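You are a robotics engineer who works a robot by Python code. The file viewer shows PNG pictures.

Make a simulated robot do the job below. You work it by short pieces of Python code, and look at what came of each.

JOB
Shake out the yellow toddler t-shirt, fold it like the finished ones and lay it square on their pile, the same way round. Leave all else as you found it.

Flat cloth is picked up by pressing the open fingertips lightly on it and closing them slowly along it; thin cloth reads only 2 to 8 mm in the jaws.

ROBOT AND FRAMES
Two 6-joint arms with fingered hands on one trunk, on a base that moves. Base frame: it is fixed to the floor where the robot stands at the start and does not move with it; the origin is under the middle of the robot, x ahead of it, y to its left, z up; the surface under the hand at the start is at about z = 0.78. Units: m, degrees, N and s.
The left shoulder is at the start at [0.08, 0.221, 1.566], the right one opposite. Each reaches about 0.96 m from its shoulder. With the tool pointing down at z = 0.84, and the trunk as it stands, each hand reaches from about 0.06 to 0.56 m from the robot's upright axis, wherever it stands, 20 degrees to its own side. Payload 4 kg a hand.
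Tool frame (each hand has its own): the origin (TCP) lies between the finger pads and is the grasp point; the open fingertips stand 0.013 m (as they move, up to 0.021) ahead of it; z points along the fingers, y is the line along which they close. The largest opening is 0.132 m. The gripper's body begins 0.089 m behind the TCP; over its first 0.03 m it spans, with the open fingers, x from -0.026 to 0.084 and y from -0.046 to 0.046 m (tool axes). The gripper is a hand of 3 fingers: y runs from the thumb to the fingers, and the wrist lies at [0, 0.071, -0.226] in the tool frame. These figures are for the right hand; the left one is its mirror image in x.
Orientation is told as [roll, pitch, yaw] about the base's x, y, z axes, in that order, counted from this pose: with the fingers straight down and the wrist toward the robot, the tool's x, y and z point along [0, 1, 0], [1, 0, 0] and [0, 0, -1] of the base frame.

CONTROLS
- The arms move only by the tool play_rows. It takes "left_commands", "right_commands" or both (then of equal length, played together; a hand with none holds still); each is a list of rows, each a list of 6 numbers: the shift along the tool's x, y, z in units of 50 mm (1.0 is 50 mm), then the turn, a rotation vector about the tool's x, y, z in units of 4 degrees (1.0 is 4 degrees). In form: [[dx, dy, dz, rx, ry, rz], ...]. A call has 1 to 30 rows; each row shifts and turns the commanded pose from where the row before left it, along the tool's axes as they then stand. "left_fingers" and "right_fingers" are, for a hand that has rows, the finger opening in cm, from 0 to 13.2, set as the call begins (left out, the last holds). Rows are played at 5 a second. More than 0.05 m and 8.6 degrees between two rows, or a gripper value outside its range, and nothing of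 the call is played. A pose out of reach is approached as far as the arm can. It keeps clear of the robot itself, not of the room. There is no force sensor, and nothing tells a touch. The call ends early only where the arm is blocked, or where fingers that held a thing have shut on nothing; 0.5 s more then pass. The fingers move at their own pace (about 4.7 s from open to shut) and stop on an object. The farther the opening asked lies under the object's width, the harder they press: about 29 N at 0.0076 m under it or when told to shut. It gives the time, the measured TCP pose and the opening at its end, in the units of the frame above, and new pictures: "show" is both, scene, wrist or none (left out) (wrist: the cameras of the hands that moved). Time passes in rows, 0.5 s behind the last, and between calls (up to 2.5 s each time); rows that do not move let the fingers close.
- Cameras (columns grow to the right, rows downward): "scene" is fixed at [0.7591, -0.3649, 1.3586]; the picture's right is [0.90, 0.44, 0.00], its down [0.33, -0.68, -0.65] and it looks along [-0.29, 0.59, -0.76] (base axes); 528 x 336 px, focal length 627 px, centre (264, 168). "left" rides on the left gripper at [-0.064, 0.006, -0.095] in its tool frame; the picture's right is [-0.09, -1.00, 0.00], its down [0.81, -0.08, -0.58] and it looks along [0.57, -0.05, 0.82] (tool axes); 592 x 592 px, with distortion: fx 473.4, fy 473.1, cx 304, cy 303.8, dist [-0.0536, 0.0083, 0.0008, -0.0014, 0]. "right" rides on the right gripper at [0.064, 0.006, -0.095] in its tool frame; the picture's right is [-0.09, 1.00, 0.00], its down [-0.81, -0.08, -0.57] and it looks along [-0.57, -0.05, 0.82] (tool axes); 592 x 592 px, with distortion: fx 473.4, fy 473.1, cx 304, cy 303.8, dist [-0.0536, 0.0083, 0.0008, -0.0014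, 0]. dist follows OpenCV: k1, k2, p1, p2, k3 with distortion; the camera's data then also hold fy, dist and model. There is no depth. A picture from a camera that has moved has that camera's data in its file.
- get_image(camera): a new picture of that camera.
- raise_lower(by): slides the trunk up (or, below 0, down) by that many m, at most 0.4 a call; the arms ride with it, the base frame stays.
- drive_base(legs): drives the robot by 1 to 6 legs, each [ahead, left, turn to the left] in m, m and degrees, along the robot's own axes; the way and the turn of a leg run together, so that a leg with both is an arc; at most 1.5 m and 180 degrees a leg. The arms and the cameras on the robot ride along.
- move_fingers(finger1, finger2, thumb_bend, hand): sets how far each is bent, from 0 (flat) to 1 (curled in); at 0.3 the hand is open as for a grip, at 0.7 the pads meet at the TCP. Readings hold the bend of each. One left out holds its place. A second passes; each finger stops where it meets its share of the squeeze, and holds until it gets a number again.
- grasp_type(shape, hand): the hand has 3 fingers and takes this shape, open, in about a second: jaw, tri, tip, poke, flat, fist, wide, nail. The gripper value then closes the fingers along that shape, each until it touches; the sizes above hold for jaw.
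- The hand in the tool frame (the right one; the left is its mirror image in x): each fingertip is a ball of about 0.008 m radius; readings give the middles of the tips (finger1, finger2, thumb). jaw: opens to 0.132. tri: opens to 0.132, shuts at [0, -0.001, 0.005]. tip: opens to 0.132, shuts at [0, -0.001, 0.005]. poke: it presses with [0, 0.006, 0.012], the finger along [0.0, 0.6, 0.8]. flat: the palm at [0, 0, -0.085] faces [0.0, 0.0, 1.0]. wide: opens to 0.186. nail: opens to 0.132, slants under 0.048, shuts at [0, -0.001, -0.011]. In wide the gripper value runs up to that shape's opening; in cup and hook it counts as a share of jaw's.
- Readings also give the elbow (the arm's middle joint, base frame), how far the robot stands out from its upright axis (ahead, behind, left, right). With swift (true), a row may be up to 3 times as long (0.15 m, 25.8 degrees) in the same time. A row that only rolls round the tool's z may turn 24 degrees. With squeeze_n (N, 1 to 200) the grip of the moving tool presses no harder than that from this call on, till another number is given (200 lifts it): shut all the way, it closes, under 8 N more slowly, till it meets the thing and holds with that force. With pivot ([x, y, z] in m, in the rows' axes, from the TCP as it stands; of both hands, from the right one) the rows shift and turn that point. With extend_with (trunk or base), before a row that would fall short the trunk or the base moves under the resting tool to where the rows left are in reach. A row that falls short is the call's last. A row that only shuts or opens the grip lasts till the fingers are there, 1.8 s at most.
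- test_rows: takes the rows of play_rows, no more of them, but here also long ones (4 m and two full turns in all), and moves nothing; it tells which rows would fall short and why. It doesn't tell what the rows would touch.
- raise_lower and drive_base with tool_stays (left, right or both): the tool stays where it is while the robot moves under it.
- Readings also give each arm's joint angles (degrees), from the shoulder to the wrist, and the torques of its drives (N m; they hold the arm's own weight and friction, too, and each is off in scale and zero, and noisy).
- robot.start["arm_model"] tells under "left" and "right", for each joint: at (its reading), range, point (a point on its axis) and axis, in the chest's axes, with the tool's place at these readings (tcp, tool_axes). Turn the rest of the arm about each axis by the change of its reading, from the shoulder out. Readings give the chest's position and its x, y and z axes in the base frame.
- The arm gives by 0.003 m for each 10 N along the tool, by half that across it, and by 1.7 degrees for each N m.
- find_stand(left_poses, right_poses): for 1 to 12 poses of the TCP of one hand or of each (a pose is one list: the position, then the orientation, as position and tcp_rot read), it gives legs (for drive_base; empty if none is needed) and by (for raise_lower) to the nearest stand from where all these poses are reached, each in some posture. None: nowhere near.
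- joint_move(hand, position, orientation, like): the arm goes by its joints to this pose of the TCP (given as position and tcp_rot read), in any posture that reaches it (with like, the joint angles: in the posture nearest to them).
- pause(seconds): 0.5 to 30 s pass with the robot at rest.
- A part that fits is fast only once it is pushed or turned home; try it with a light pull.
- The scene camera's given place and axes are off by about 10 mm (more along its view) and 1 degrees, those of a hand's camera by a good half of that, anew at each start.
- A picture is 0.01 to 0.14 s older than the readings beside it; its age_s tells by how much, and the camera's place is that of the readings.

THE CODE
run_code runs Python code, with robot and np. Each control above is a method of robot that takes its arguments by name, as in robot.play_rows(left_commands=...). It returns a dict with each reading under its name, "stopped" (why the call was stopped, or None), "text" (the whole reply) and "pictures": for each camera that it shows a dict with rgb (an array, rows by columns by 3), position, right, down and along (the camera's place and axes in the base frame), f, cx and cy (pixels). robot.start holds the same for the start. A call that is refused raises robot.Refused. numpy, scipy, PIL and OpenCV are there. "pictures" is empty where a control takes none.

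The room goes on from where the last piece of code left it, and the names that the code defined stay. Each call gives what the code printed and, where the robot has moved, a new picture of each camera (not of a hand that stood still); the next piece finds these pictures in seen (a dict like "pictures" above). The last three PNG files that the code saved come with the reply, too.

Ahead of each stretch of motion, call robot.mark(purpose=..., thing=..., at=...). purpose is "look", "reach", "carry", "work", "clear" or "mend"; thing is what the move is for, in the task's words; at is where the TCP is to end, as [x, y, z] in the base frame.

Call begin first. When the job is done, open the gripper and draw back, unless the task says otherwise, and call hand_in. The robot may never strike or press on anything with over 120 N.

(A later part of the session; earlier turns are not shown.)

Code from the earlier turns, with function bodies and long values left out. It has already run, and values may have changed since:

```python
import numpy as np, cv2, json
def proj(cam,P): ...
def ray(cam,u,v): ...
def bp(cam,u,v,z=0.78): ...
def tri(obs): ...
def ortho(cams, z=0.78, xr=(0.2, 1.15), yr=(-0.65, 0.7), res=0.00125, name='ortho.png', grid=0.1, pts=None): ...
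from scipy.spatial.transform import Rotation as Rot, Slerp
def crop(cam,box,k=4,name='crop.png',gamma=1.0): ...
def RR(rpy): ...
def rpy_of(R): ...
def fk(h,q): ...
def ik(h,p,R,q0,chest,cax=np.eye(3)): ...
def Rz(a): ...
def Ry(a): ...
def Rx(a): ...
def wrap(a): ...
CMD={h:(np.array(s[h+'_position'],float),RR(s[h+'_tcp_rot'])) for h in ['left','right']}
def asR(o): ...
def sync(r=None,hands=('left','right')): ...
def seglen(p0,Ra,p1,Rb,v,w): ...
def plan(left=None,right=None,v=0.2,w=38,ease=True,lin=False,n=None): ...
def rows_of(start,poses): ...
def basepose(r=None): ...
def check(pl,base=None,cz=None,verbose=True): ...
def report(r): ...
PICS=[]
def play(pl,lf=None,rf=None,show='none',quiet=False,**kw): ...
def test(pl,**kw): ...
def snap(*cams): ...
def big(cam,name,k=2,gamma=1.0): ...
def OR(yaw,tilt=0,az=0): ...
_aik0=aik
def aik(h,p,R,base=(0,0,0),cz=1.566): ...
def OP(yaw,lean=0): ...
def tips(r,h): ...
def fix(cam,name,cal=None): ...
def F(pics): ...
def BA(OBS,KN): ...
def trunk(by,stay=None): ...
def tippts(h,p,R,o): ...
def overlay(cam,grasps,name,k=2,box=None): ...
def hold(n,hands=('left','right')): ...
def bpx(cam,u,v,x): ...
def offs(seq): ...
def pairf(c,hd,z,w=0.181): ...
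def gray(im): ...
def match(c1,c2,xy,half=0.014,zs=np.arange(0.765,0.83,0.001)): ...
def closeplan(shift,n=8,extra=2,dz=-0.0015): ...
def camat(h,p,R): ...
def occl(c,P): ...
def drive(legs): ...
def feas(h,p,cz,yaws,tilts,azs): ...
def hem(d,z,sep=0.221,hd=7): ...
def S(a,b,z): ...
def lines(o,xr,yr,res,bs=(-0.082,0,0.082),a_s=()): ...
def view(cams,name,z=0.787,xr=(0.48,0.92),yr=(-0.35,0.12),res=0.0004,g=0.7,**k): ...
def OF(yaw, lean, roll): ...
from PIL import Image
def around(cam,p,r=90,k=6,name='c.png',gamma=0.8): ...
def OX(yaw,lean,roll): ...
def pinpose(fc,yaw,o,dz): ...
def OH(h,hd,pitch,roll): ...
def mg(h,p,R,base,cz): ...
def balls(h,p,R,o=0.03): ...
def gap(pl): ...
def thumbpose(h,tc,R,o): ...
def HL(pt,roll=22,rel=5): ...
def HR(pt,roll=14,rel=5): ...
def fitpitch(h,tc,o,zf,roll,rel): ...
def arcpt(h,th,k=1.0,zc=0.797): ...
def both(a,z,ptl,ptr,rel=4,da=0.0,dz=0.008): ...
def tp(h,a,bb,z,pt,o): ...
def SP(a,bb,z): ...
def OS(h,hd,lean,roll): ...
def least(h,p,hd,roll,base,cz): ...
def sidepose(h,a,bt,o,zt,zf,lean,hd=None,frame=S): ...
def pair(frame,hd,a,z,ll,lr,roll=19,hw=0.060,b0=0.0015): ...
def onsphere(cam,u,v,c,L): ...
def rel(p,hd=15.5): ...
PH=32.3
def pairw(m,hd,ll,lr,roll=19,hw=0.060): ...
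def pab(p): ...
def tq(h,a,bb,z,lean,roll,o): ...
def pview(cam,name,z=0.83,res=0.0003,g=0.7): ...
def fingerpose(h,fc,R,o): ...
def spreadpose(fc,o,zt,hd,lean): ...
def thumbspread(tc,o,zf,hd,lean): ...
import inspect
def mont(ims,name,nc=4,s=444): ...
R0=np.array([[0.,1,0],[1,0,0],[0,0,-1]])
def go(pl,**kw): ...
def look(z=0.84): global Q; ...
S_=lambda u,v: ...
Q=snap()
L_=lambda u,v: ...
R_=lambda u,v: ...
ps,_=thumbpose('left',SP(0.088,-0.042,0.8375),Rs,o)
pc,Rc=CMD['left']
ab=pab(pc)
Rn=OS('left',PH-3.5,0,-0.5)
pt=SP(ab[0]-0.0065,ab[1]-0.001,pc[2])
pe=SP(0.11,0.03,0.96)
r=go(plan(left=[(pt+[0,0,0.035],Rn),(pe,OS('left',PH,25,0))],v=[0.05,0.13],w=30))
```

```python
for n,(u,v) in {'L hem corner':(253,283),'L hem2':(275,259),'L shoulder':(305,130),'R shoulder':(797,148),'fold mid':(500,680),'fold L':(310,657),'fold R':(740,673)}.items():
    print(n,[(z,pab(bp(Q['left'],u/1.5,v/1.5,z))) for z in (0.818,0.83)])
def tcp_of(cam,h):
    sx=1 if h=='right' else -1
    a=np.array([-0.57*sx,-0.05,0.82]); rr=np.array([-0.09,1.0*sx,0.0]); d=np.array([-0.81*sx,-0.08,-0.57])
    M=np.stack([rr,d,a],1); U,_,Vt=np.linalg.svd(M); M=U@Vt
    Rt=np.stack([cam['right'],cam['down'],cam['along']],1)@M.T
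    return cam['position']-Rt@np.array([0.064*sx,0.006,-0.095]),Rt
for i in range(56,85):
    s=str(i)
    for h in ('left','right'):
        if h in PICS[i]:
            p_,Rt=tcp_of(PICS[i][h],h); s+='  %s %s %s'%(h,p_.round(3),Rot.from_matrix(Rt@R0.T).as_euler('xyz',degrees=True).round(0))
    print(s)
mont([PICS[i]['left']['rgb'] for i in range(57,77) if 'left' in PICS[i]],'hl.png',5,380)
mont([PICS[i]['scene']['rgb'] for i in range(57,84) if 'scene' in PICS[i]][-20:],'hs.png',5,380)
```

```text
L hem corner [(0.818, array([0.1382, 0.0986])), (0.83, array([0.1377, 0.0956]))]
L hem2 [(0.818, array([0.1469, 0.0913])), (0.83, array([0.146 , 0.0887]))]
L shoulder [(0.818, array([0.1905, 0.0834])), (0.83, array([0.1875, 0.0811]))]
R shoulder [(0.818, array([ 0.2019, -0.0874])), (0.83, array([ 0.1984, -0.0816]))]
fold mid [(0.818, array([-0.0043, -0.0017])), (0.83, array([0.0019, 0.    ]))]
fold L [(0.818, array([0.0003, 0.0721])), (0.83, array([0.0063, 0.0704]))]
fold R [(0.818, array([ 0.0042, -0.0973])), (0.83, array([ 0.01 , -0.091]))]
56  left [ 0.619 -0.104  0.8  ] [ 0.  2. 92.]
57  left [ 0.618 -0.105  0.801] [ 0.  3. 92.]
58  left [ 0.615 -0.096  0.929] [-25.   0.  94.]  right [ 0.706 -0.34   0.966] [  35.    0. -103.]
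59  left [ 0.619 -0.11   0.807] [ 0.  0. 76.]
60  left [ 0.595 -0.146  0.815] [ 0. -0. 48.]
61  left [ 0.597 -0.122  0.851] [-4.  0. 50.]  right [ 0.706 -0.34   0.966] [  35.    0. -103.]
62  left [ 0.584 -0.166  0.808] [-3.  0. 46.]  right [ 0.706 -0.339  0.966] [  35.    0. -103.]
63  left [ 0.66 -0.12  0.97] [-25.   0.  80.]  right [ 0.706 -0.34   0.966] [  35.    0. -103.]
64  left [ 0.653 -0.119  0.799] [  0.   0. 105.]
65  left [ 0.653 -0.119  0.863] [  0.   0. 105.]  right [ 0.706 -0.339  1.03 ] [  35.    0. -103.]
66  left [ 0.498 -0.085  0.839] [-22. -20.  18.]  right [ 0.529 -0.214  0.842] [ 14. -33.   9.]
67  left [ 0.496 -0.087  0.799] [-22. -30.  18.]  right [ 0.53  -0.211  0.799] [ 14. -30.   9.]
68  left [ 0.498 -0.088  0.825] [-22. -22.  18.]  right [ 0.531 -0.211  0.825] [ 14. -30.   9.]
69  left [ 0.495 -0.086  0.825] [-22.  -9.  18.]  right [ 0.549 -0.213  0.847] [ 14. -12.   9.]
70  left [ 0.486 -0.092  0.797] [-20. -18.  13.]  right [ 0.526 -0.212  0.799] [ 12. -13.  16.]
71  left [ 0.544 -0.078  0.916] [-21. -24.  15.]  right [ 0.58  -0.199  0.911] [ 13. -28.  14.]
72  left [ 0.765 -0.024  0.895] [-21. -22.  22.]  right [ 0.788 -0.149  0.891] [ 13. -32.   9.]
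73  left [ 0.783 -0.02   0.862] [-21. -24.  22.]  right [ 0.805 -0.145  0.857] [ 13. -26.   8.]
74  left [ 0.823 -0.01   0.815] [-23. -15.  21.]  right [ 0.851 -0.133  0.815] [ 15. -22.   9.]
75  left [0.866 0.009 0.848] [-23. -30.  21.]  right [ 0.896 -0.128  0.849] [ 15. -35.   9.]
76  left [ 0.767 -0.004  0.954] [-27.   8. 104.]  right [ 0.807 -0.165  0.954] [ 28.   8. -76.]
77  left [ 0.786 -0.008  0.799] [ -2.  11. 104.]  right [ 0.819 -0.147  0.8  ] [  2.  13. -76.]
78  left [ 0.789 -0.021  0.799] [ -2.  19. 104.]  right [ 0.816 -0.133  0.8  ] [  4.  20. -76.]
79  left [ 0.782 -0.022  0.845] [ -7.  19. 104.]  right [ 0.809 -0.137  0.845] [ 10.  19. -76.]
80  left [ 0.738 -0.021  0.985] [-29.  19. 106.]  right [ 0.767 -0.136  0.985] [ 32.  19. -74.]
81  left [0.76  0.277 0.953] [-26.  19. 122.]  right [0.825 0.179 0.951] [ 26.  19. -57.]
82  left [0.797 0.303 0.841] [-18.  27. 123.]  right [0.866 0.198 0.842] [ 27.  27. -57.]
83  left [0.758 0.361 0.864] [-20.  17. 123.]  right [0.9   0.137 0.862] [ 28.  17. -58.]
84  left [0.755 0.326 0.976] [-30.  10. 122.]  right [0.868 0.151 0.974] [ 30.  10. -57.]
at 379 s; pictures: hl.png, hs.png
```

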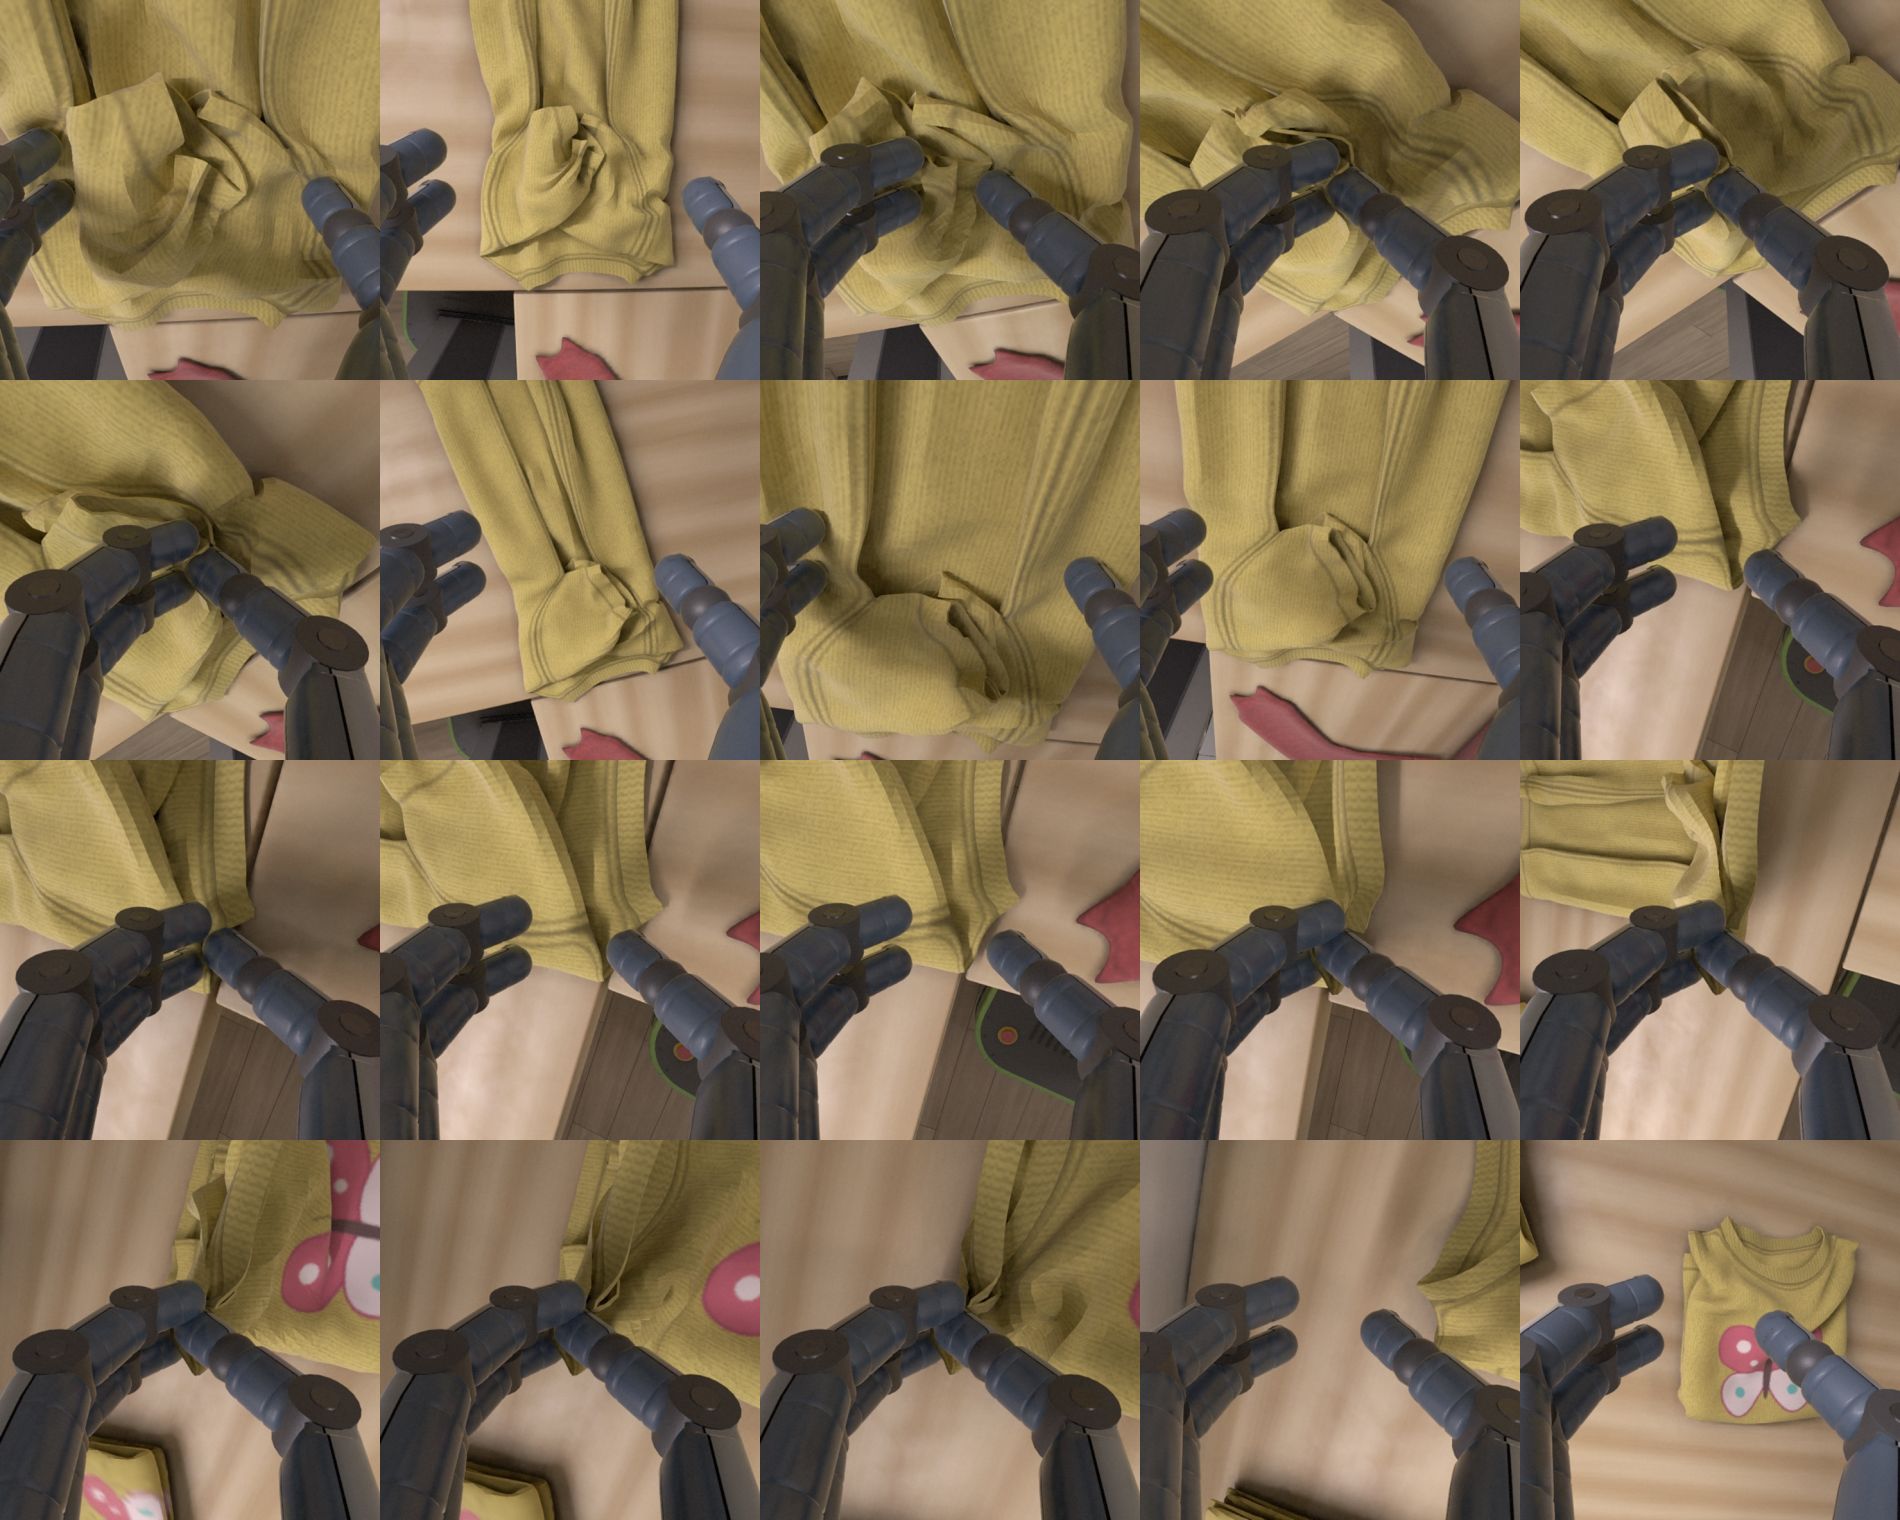

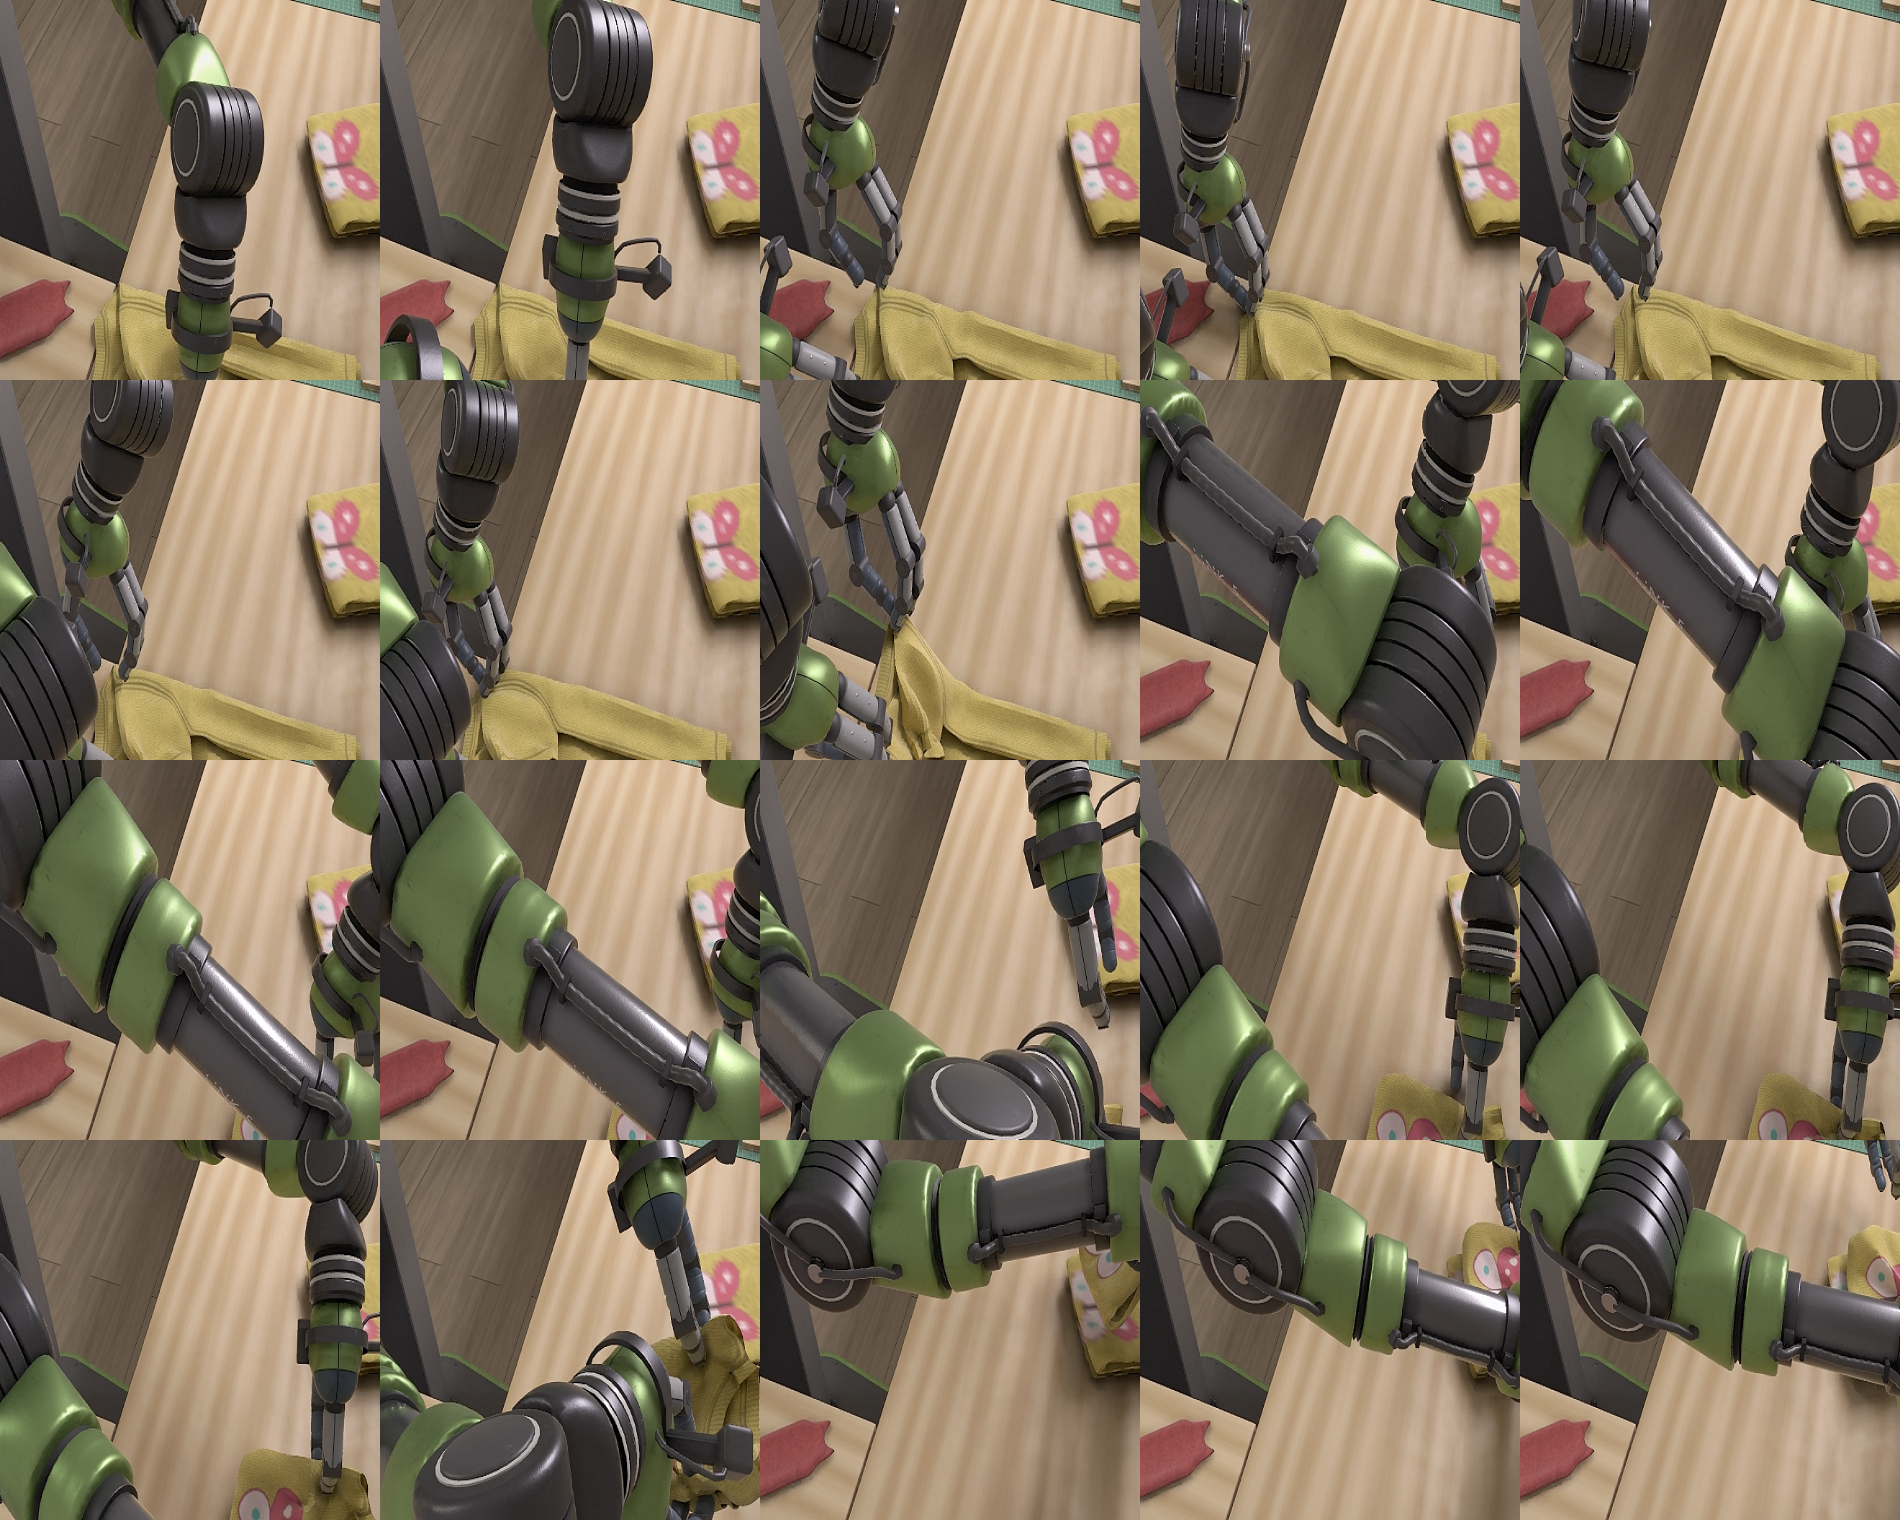

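```python
o=0.034
b0,cz0=basepose()
for h,sg,aT,bT in (('left',1,0.170,0.050),('right',-1,0.168,-0.055)):
    for le in (10,15,20,25,30):
        print(h,le,[round(mg(h,*thumbpose(h,SP(aT,bT,0.833),OS(h,PH,le,ro),o),b0,cz0),1) for ro in (6,10,14,18,22)])
print()
for h,sg in (('left',1),('right',-1)):
    for (a_,z_) in ((0.15,0.89),(0.11,0.935),(0.06,0.96),(0.01,0.962),(0.137,0.84)):
        print(h,a_,z_,[round(mg(h,SP(a_,sg*0.068,z_),OS(h,PH,le,14),b0,cz0),1) for le in (15,25,35,45,55,65)])
```

```text
left 10 [29.5, 31.1, 32.7, 34.1, 35.5]
left 15 [32.8, 34.6, 36.3, 37.9, 39.4]
left 20 [36.5, 38.4, 40.3, 42.0, 43.6]
left 25 [40.7, 42.7, 44.7, 46.5, 48.2]
left 30 [45.3, 47.4, 47.7, 48.2, 49.0]
right 10 [-6.6, -7.2, -7.8, -8.4, -9.1]
right 15 [-4.9, -5.5, -6.1, -6.8, -7.5]
right 20 [-3.3, -3.9, -4.5, -5.2, -5.9]
right 25 [-1.9, -2.4, -3.1, -3.7, -4.4]
right 30 [23.1, -1.1, -1.7, -2.4, -3.1]

left 0.15 0.89 [30.2, 38.1, 36.7, 34.8, 35.0, 37.2]
left 0.11 0.935 [24.3, 29.8, 26.0, 24.0, 24.0, 26.0]
left 0.06 0.96 [20.2, 19.7, 16.2, 14.6, 14.9, 17.1]
left 0.01 0.962 [16.4, 11.9, 9.0, 8.0, 9.0, 11.9]
left 0.137 0.84 [35.3, 43.4, 40.1, 39.0, 39.9, 43.0]
right 0.15 0.89 [-2.5, 31.6, 35.5, 41.5, 48.3, 54.9]
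right 0.11 0.935 [18.4, 22.5, 28.3, 35.3, 43.0, 50.8]
right 0.06 0.96 [10.8, 16.2, 22.7, 30.2, 38.4, 46.9]
right 0.01 0.962 [6.3, 12.2, 19.1, 26.9, 35.5, 40.2]
right 0.137 0.84 [-2.7, 31.5, 38.2, 44.0, 50.3, 56.1]
at 379 s; pictures: none, as the robot has not moved
```

```python
h='right'
for le in (20,25,30,35):
    p_,R_m=thumbpose(h,SP(0.165,-0.055,0.833),OS(h,PH,le,10),o)
    print(le,aik(h,p_,R_m,b0,cz0)[0][0].round(0),[round(mg(h,p_,R_m,b0,cz0+d),1) for d in (-0.12,-0.09,-0.06,-0.03,0,0.03,0.06)])
for dy in (-20,-10,0,10,20):
    print('yaw',dy,[round(mg(h,*thumbpose(h,SP(0.165,-0.055,0.833),OS(h,PH+dy,le,10),o),b0,cz0),1) for le in (20,25,30,35)])
for db in ((0.02,0,0),(0,0.03,0),(0,0,3),(0,0,6),(0,0,9)):
    bb=tuple(np.array(b0)+db)
    print(db,[round(mg(h,*thumbpose(h,SP(0.165,-0.055,0.833),OS(h,PH,le,10),o),bb,cz0),1) for le in (15,20,25,30)], round(mg('left',SP(0.01,0.068,0.962),OS('left',PH,40,14),bb,cz0),1))
print(robot.start['arm_model']['right'])
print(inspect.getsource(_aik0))
```

```text
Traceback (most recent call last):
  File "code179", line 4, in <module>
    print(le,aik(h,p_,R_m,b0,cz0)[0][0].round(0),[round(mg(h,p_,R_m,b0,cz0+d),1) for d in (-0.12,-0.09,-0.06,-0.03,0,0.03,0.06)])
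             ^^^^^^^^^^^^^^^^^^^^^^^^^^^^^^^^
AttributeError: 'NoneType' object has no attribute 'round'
at 379 s; pictures: none, as the robot has not moved
```

```python
for le in (15,20,25,30,35):
    p_,R_m=thumbpose(h,SP(0.165,-0.055,0.833),OS(h,PH,le,10),o)
    print(le,[round(mg(h,p_,R_m,b0,cz0+d),1) for d in (-0.12,-0.09,-0.06,-0.03,0,0.03,0.06)])
for dy in (-20,-10,0,10,20):
    print('yaw',dy,[round(mg(h,*thumbpose(h,SP(0.165,-0.055,0.833),OS(h,PH+dy,le,10),o),b0,cz0),1) for le in (20,25,30,35)])
for db in ((0.02,0,0),(0,0.03,0),(0,0,3),(0,0,6),(0,0,9)):
    bb=tuple(np.array(b0)+db)
    print(db,[round(mg(h,*thumbpose(h,SP(0.165,-0.055,0.833),OS(h,PH,le,10),o),bb,cz0),1) for le in (15,20,25,30)], round(mg('left',SP(0.01,0.068,0.962),OS('left',PH,40,14),bb,cz0),1))
for d in (-0.12,-0.09,-0.06,-0.03):
    print(d,[[round(mg(hh,SP(a_,sg*0.068,z_),OS(hh,PH,le,12),b0,cz0+d),1) for (a_,z_,le) in ((0.17,0.838,20),(0.11,0.935,35),(0.01,0.962,40),(0.137,0.84,20))] for hh,sg in (('left',1),('right',-1))])
print(robot.start['arm_model']['right'])
```

```text
15 [-2.3, -2.8, -3.5, -4.3, -5.2, -6.2, -7.3]
20 [23.4, -1.1, -1.8, -2.7, -3.6, -4.7, -5.8]
25 [27.8, 30.6, 26.4, -1.2, -2.2, -3.3, -4.5]
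30 [29.2, 31.7, 34.5, 31.2, 17.8, -2.0, -3.3]
35 [31.4, 33.8, 36.4, 39.2, 32.1, 15.9, -2.2]
yaw -20 [35.6, 44.3, 50.5, 55.1]
yaw -10 [-1.3, 30.8, 40.3, 46.6]
yaw 0 [-3.6, -2.2, 17.8, 32.1]
yaw 10 [-6.1, -4.7, -3.4, -2.3]
yaw 20 [-8.6, -7.4, -6.2, -5.2]
(0.02, 0, 0) [-3.4, -1.9, 24.9, 36.6] 5.3
(0, 0.03, 0) [-4.3, -2.7, -1.3, 29.4] 8.8
(0, 0, 3) [-4.1, -2.5, -1.0, 31.9] 10.1
(0, 0, 6) [-2.9, -1.3, 30.4, 36.9] 12.0
(0, 0, 9) [-1.8, 27.3, 33.4, 35.2] 14.0
-0.12 [[25.9, 19.4, 1.4, 24.4], [14.0, 20.2, 14.2, 21.9]]
-0.09 [[29.2, 20.4, 2.4, 27.9], [-1.5, 22.0, 16.1, 24.3]]
-0.06 [[32.5, 21.9, 4.0, 31.4], [-2.3, 23.9, 18.1, 27.1]]
-0.03 [[35.9, 23.8, 6.0, 34.9], [-3.1, 25.9, 20.2, 29.8]]
{'at': [-10.91, 37.34, 0.0, 39.35, 7.77, -115.86, 11.78], 'range': [[-107.0, 107.0], [-66.0, 124.0], [0.0, 0.0], [2.0, 147.0], [-164.0, 164.0], [-115.0, 115.0], [-172.0, 172.0]], 'point': [[0.0741, -0.2214, 0.1039], [0.0745, -0.2213, 0.0003], [0.1418, -0.2084, -0.0889], [0.3284, -0.1725, -0.2739], [0.4246, -0.154, -0.3356], [0.6471, -0.1111, -0.3884], [0.6024, -0.1111, -0.4422]], 'axis': [[0.0035, 0.0003, -1.0], [0.1893, -0.9819, 0.0004], [0.0, 0.0, 0.0], [0.1893, -0.9819, 0.0004], [0.9564, 0.1843, -0.2267], [0.1575, -0.9788, -0.1313], [-0.6386, 0.0005, -0.7696]], 'slides': [False, False, False, False, False, False, False], 'tcp': [0.5776, -0.1109, -0.6144], 'tool_axes': [[-0.0003, 1.0, 0.001], [1.0, 0.0003, 0.0055], [0.0055, 0.001, -1.0]]}
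at 379 s; pictures: none, as the robot has not moved
```

```python
o=0.036
RL_=OS('left',PH,15,10); RR_=OS('right',PH-12,26,9)
pL,_=thumbpose('left',SP(0.170,0.048,0.8345),RL_,o)
pR,_=thumbpose('right',SP(0.173,-0.053,0.8345),RR_,o)
for h,p_,Rm in (('left',pL,RL_),('right',pR,RR_)):
    print(h,pab(p_),round(p_[2],4),[(tuple(map(float,pab(t))),round(float(t[2]),4)) for t in tippts(h,p_,Rm,o)])
pl=plan(left=[(pL+[0,0,0.045]-0.012*np.array([0.845,0.534,0]),RL_),(pL,RL_)],right=[(pR+[0,0,0.045]-0.012*np.array([0.845,0.534,0]),RR_),(pR,RR_)],v=[0.10,0.04],w=26)
print(check(pl),gap(pl))
# wall clearance
def wallgap(pl): return round(min(((1.02-0.167*(c[1]-0.2))-c[0])*0.986-rad for h in pl for p_,Rm in pl[h] for c,rad in balls(h,p_,Rm)),3)
print(wallgap(pl))
```

```text
left [0.169  0.0753] 0.8336 [((0.1587, 0.0995), 0.8213), ((0.1818, 0.1006), 0.8274), ((0.1701, 0.0489), 0.8339)]
right [ 0.1656 -0.0793] 0.8338 [((0.173, -0.1072), 0.8305), ((0.1522, -0.1011), 0.8201), ((0.173, -0.0539), 0.8339)]
left 16 rows; min margin 22.2 at 0 [  1.  22.   0. 112.  23. -93. 122.] end [ 14.  21.   0.  92.  42. -81. 109.]
right 16 rows; min margin 15.1 at 0 [  -4.   46.    0.   58.   72. -100.   75.] end [-21.  52.   0.  34.  53. -67.  70.]
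15.134023280158473 [0.115 0.099 0.083 0.069 0.057 0.047 0.039 0.034 0.031 0.031 0.03  0.03
 0.03  0.031 0.031 0.031]
0.065
at 379 s; pictures: none, as the robot has not moved
```

```python
robot.mark(purpose='mend',thing='yellow toddler t-shirt',at=[float(v_) for v_ in pL])
r=go(pl,lf=3.6,rf=3.6)
def look2(z=0.83):
    global Q
    Q=snap()
    mont([Q['left']['rgb'],Q['right']['rgb']],'m.png',2,888)
    pview(Q['left'],'p0.png',z); pview(Q['right'],'p1.png',z)
    Image.fromarray(np.hstack([np.array(Image.open('p0.png'))[:,100:900],np.array(Image.open('p1.png'))[:,100:900]])).save('cmp.png')
    import os; os.remove('p0.png'); os.remove('p1.png')
look2()
```

```text
left 16 rows; min margin 22.2 at 0 [  1.  22.   0. 112.  23. -93. 122.] end [ 14.  21.   0.  92.  42. -81. 109.]
right 16 rows; min margin 15.1 at 0 [  -4.   46.    0.   58.   72. -100.   75.] end [-21.  52.   0.  34.  53. -67.  70.]
margin 15.1 gap 0.03
t 383.0 stopped None base [0.1586, 0.0584, -0.2] cz 1.2825
  left [0.8305, 0.3396, 0.8346] [-15.4, 9.7, 122.4] open 0.0354 err mm [-0.2  0.9  1. ] q [13.8, 20.1, 0.0, 92.4, 41.5, -80.4, 109.2]
  right [0.9095, 0.2089, 0.833] [25.9, 9.0, -69.6] open 0.036 err mm [-0.9  2.6 -0.8] q [-21.6, 51.5, 0.0, 35.8, 52.6, -67.9, 70.9]
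left [0.59, 0.59, 0.59] [((0.1825, 0.1016), 0.8282), ((0.1594, 0.1009), 0.8223), ((0.1706, 0.0489), 0.8353)]
right [0.59, 0.59, 0.59] [((0.1735, -0.1039), 0.8294), ((0.1531, -0.0989), 0.8196), ((0.1738, -0.0508), 0.8335)]
at 383 s; pictures: scene, right, left, m.png, cmp.png
```

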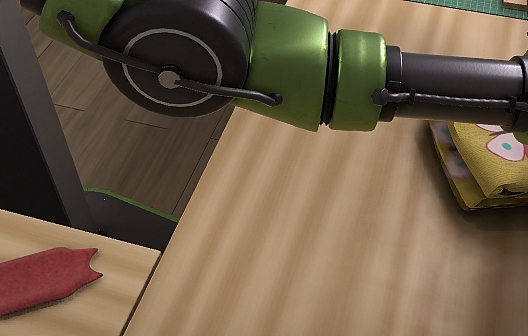

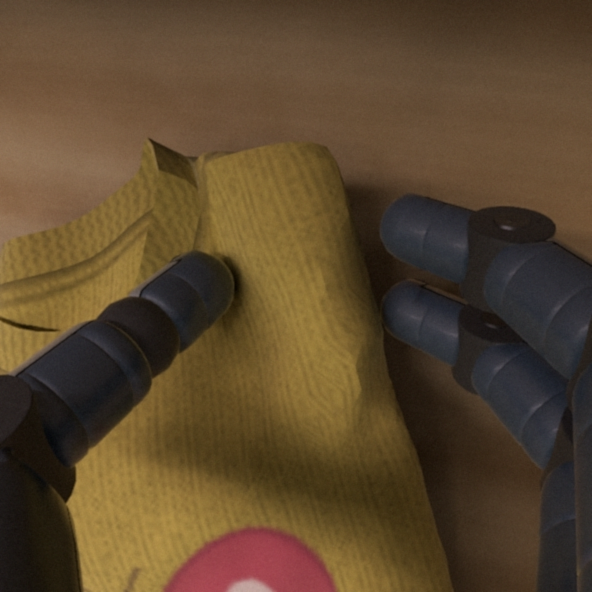

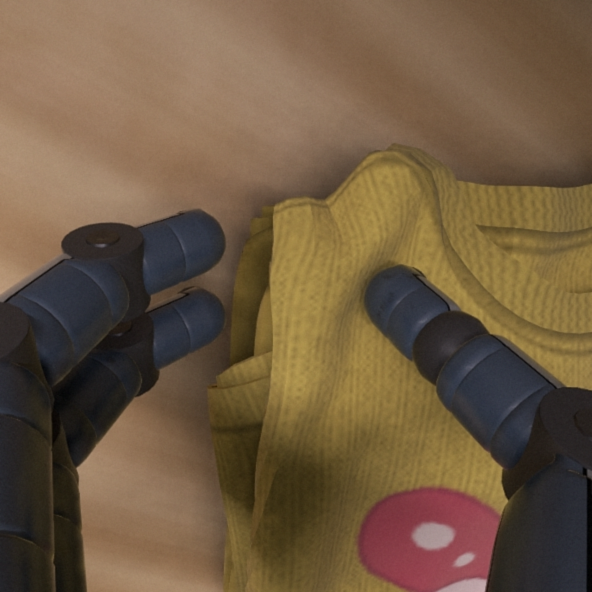

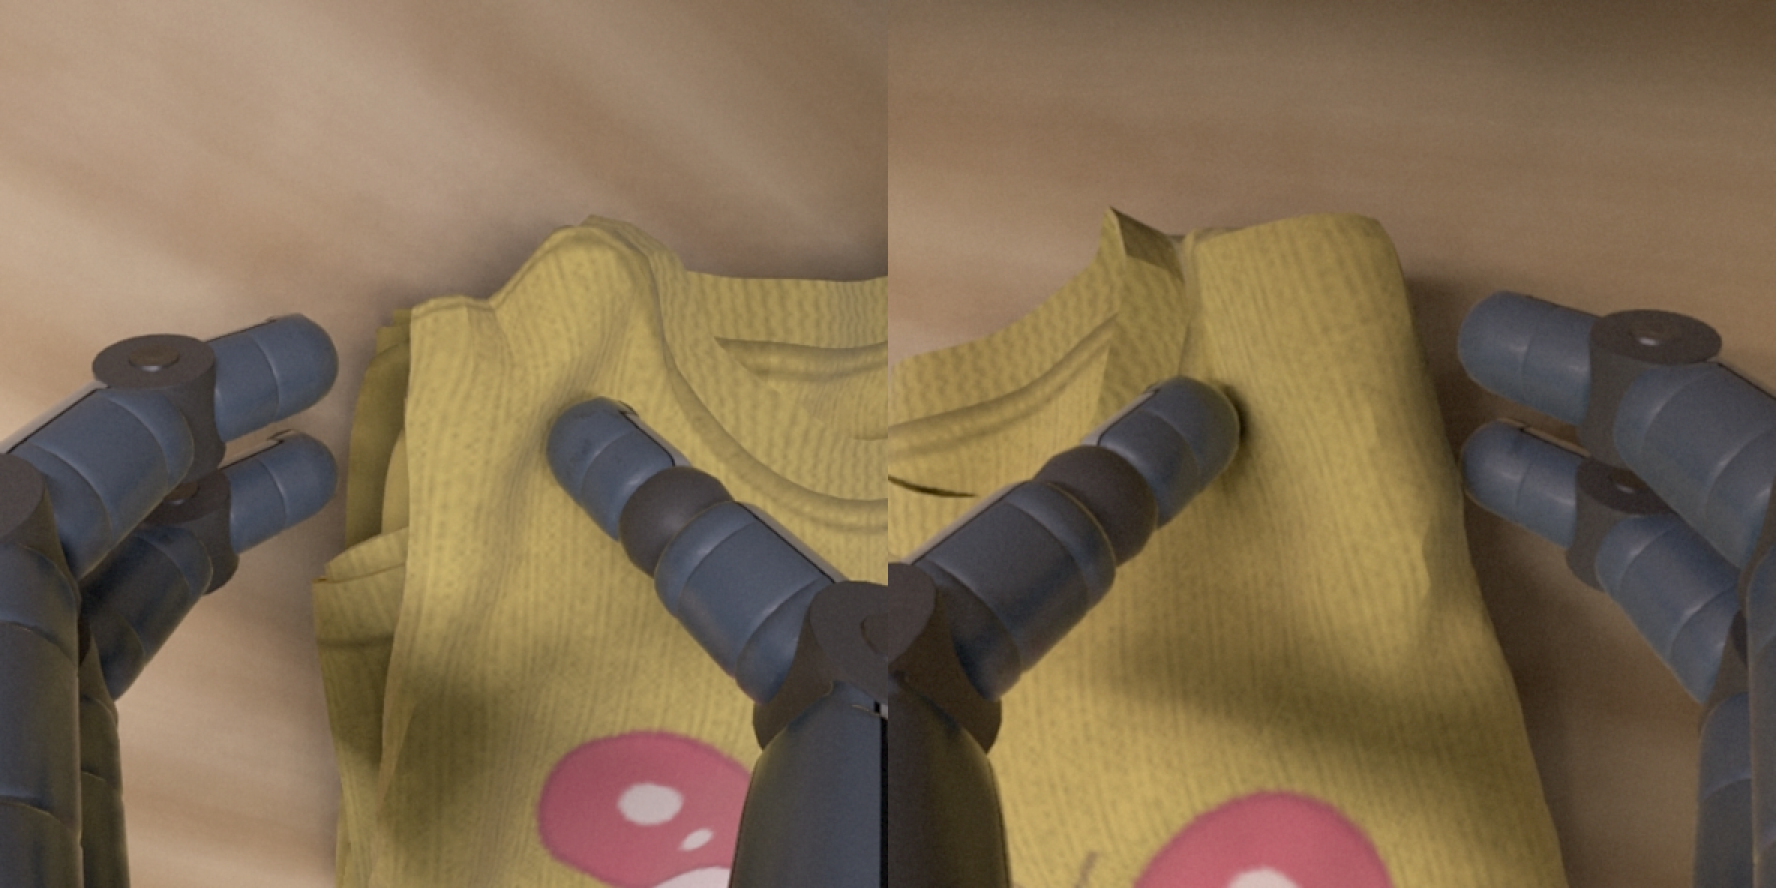

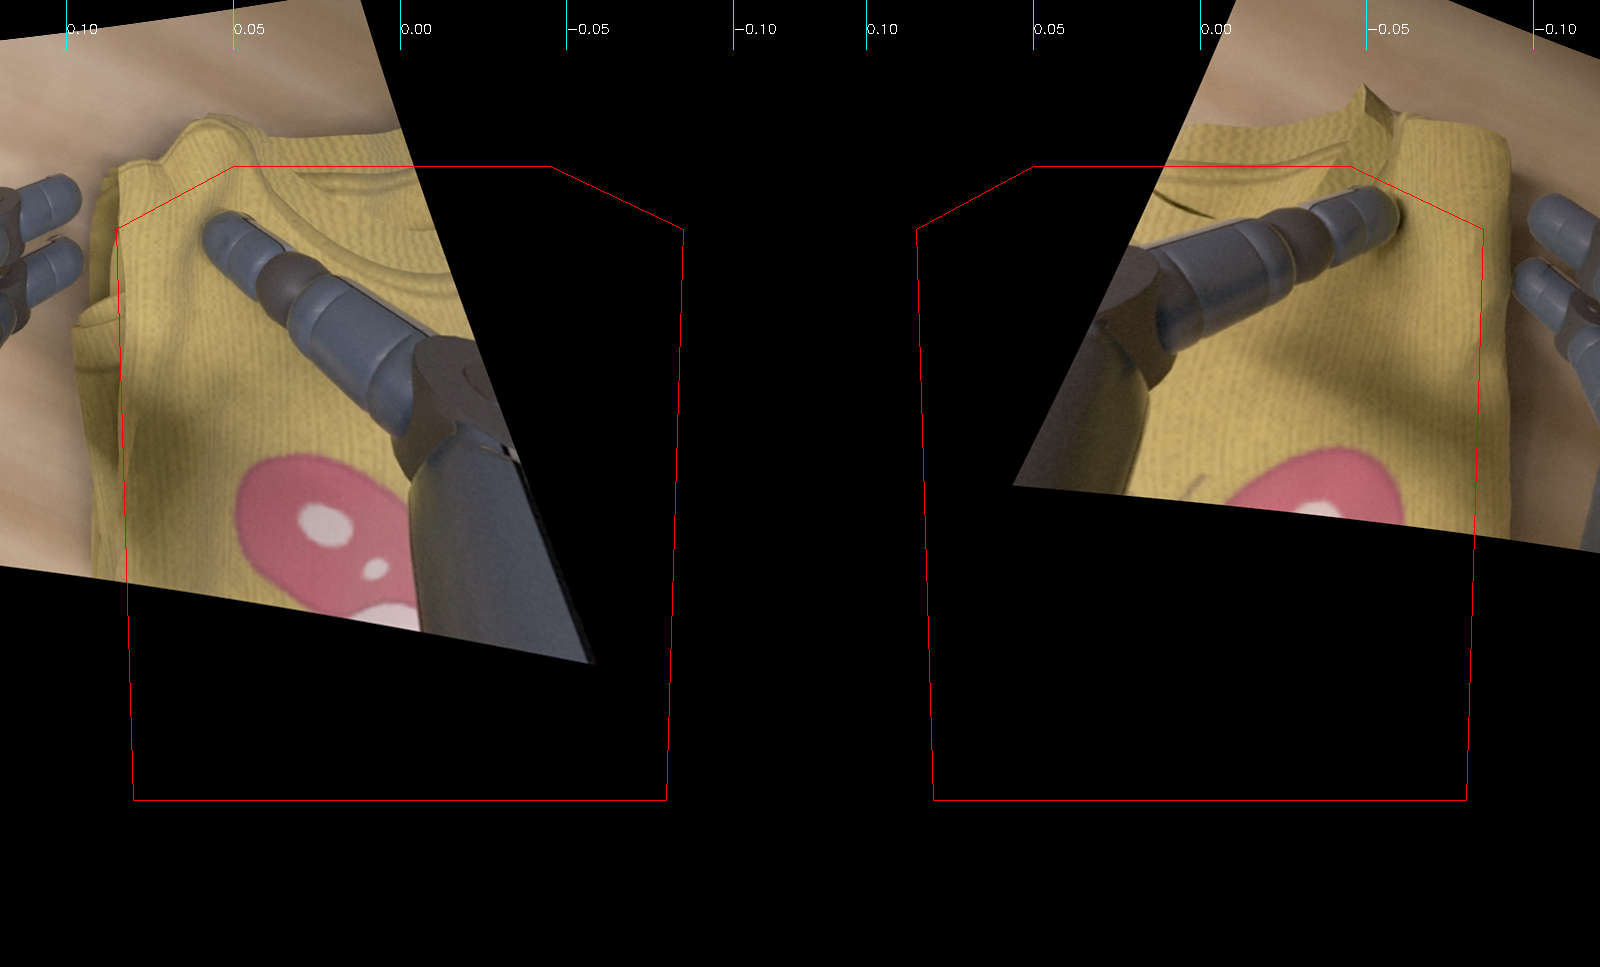

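```python
pl=closeplan({'left':-0.009,'right':-0.007},n=6,extra=2,dz=-0.001)
robot.mark(purpose='reach',thing='yellow toddler t-shirt',at=[float(v_) for v_ in pl['left'][-1][0]])
r=go(pl,lf=0,rf=0)
look2()
```

```text
left 8 rows; min margin 34.7 at 0 [ 14.  21.   0.  91.  42. -80. 109.] end [ 13.  21.   0.  91.  42. -80. 110.]
right 8 rows; min margin 31.5 at 5 [-22.  53.   0.  33.  53. -67.  70.] end [-22.  53.   0.  33.  53. -67.  70.]
margin 31.5 gap 0.015
t 385.3 stopped None base [0.1586, 0.0584, -0.2] cz 1.2825
  left [0.8349, 0.3319, 0.8342] [-15.2, 9.8, 122.4] open 0.0099 err mm [-0.6  0.8  1.6] q [12.9, 20.6, 0.0, 91.6, 41.1, -79.7, 109.8]
  right [0.9076, 0.2151, 0.8333] [26.0, 8.9, -69.5] open 0.0145 err mm [-0.4  2.2  0.5] q [-22.2, 51.7, 0.0, 35.4, 52.5, -67.2, 71.0]
left [0.72, 0.63, 0.66] [((0.1815, 0.0696), 0.8333), ((0.1593, 0.0845), 0.8217), ((0.1701, 0.053), 0.8336)]
right [0.72, 0.59, 0.66] [((0.1799, -0.0756), 0.8342), ((0.1549, -0.0927), 0.8199), ((0.1722, -0.0561), 0.8339)]
at 385 s; pictures: scene, right, left, m.png, cmp.png
```

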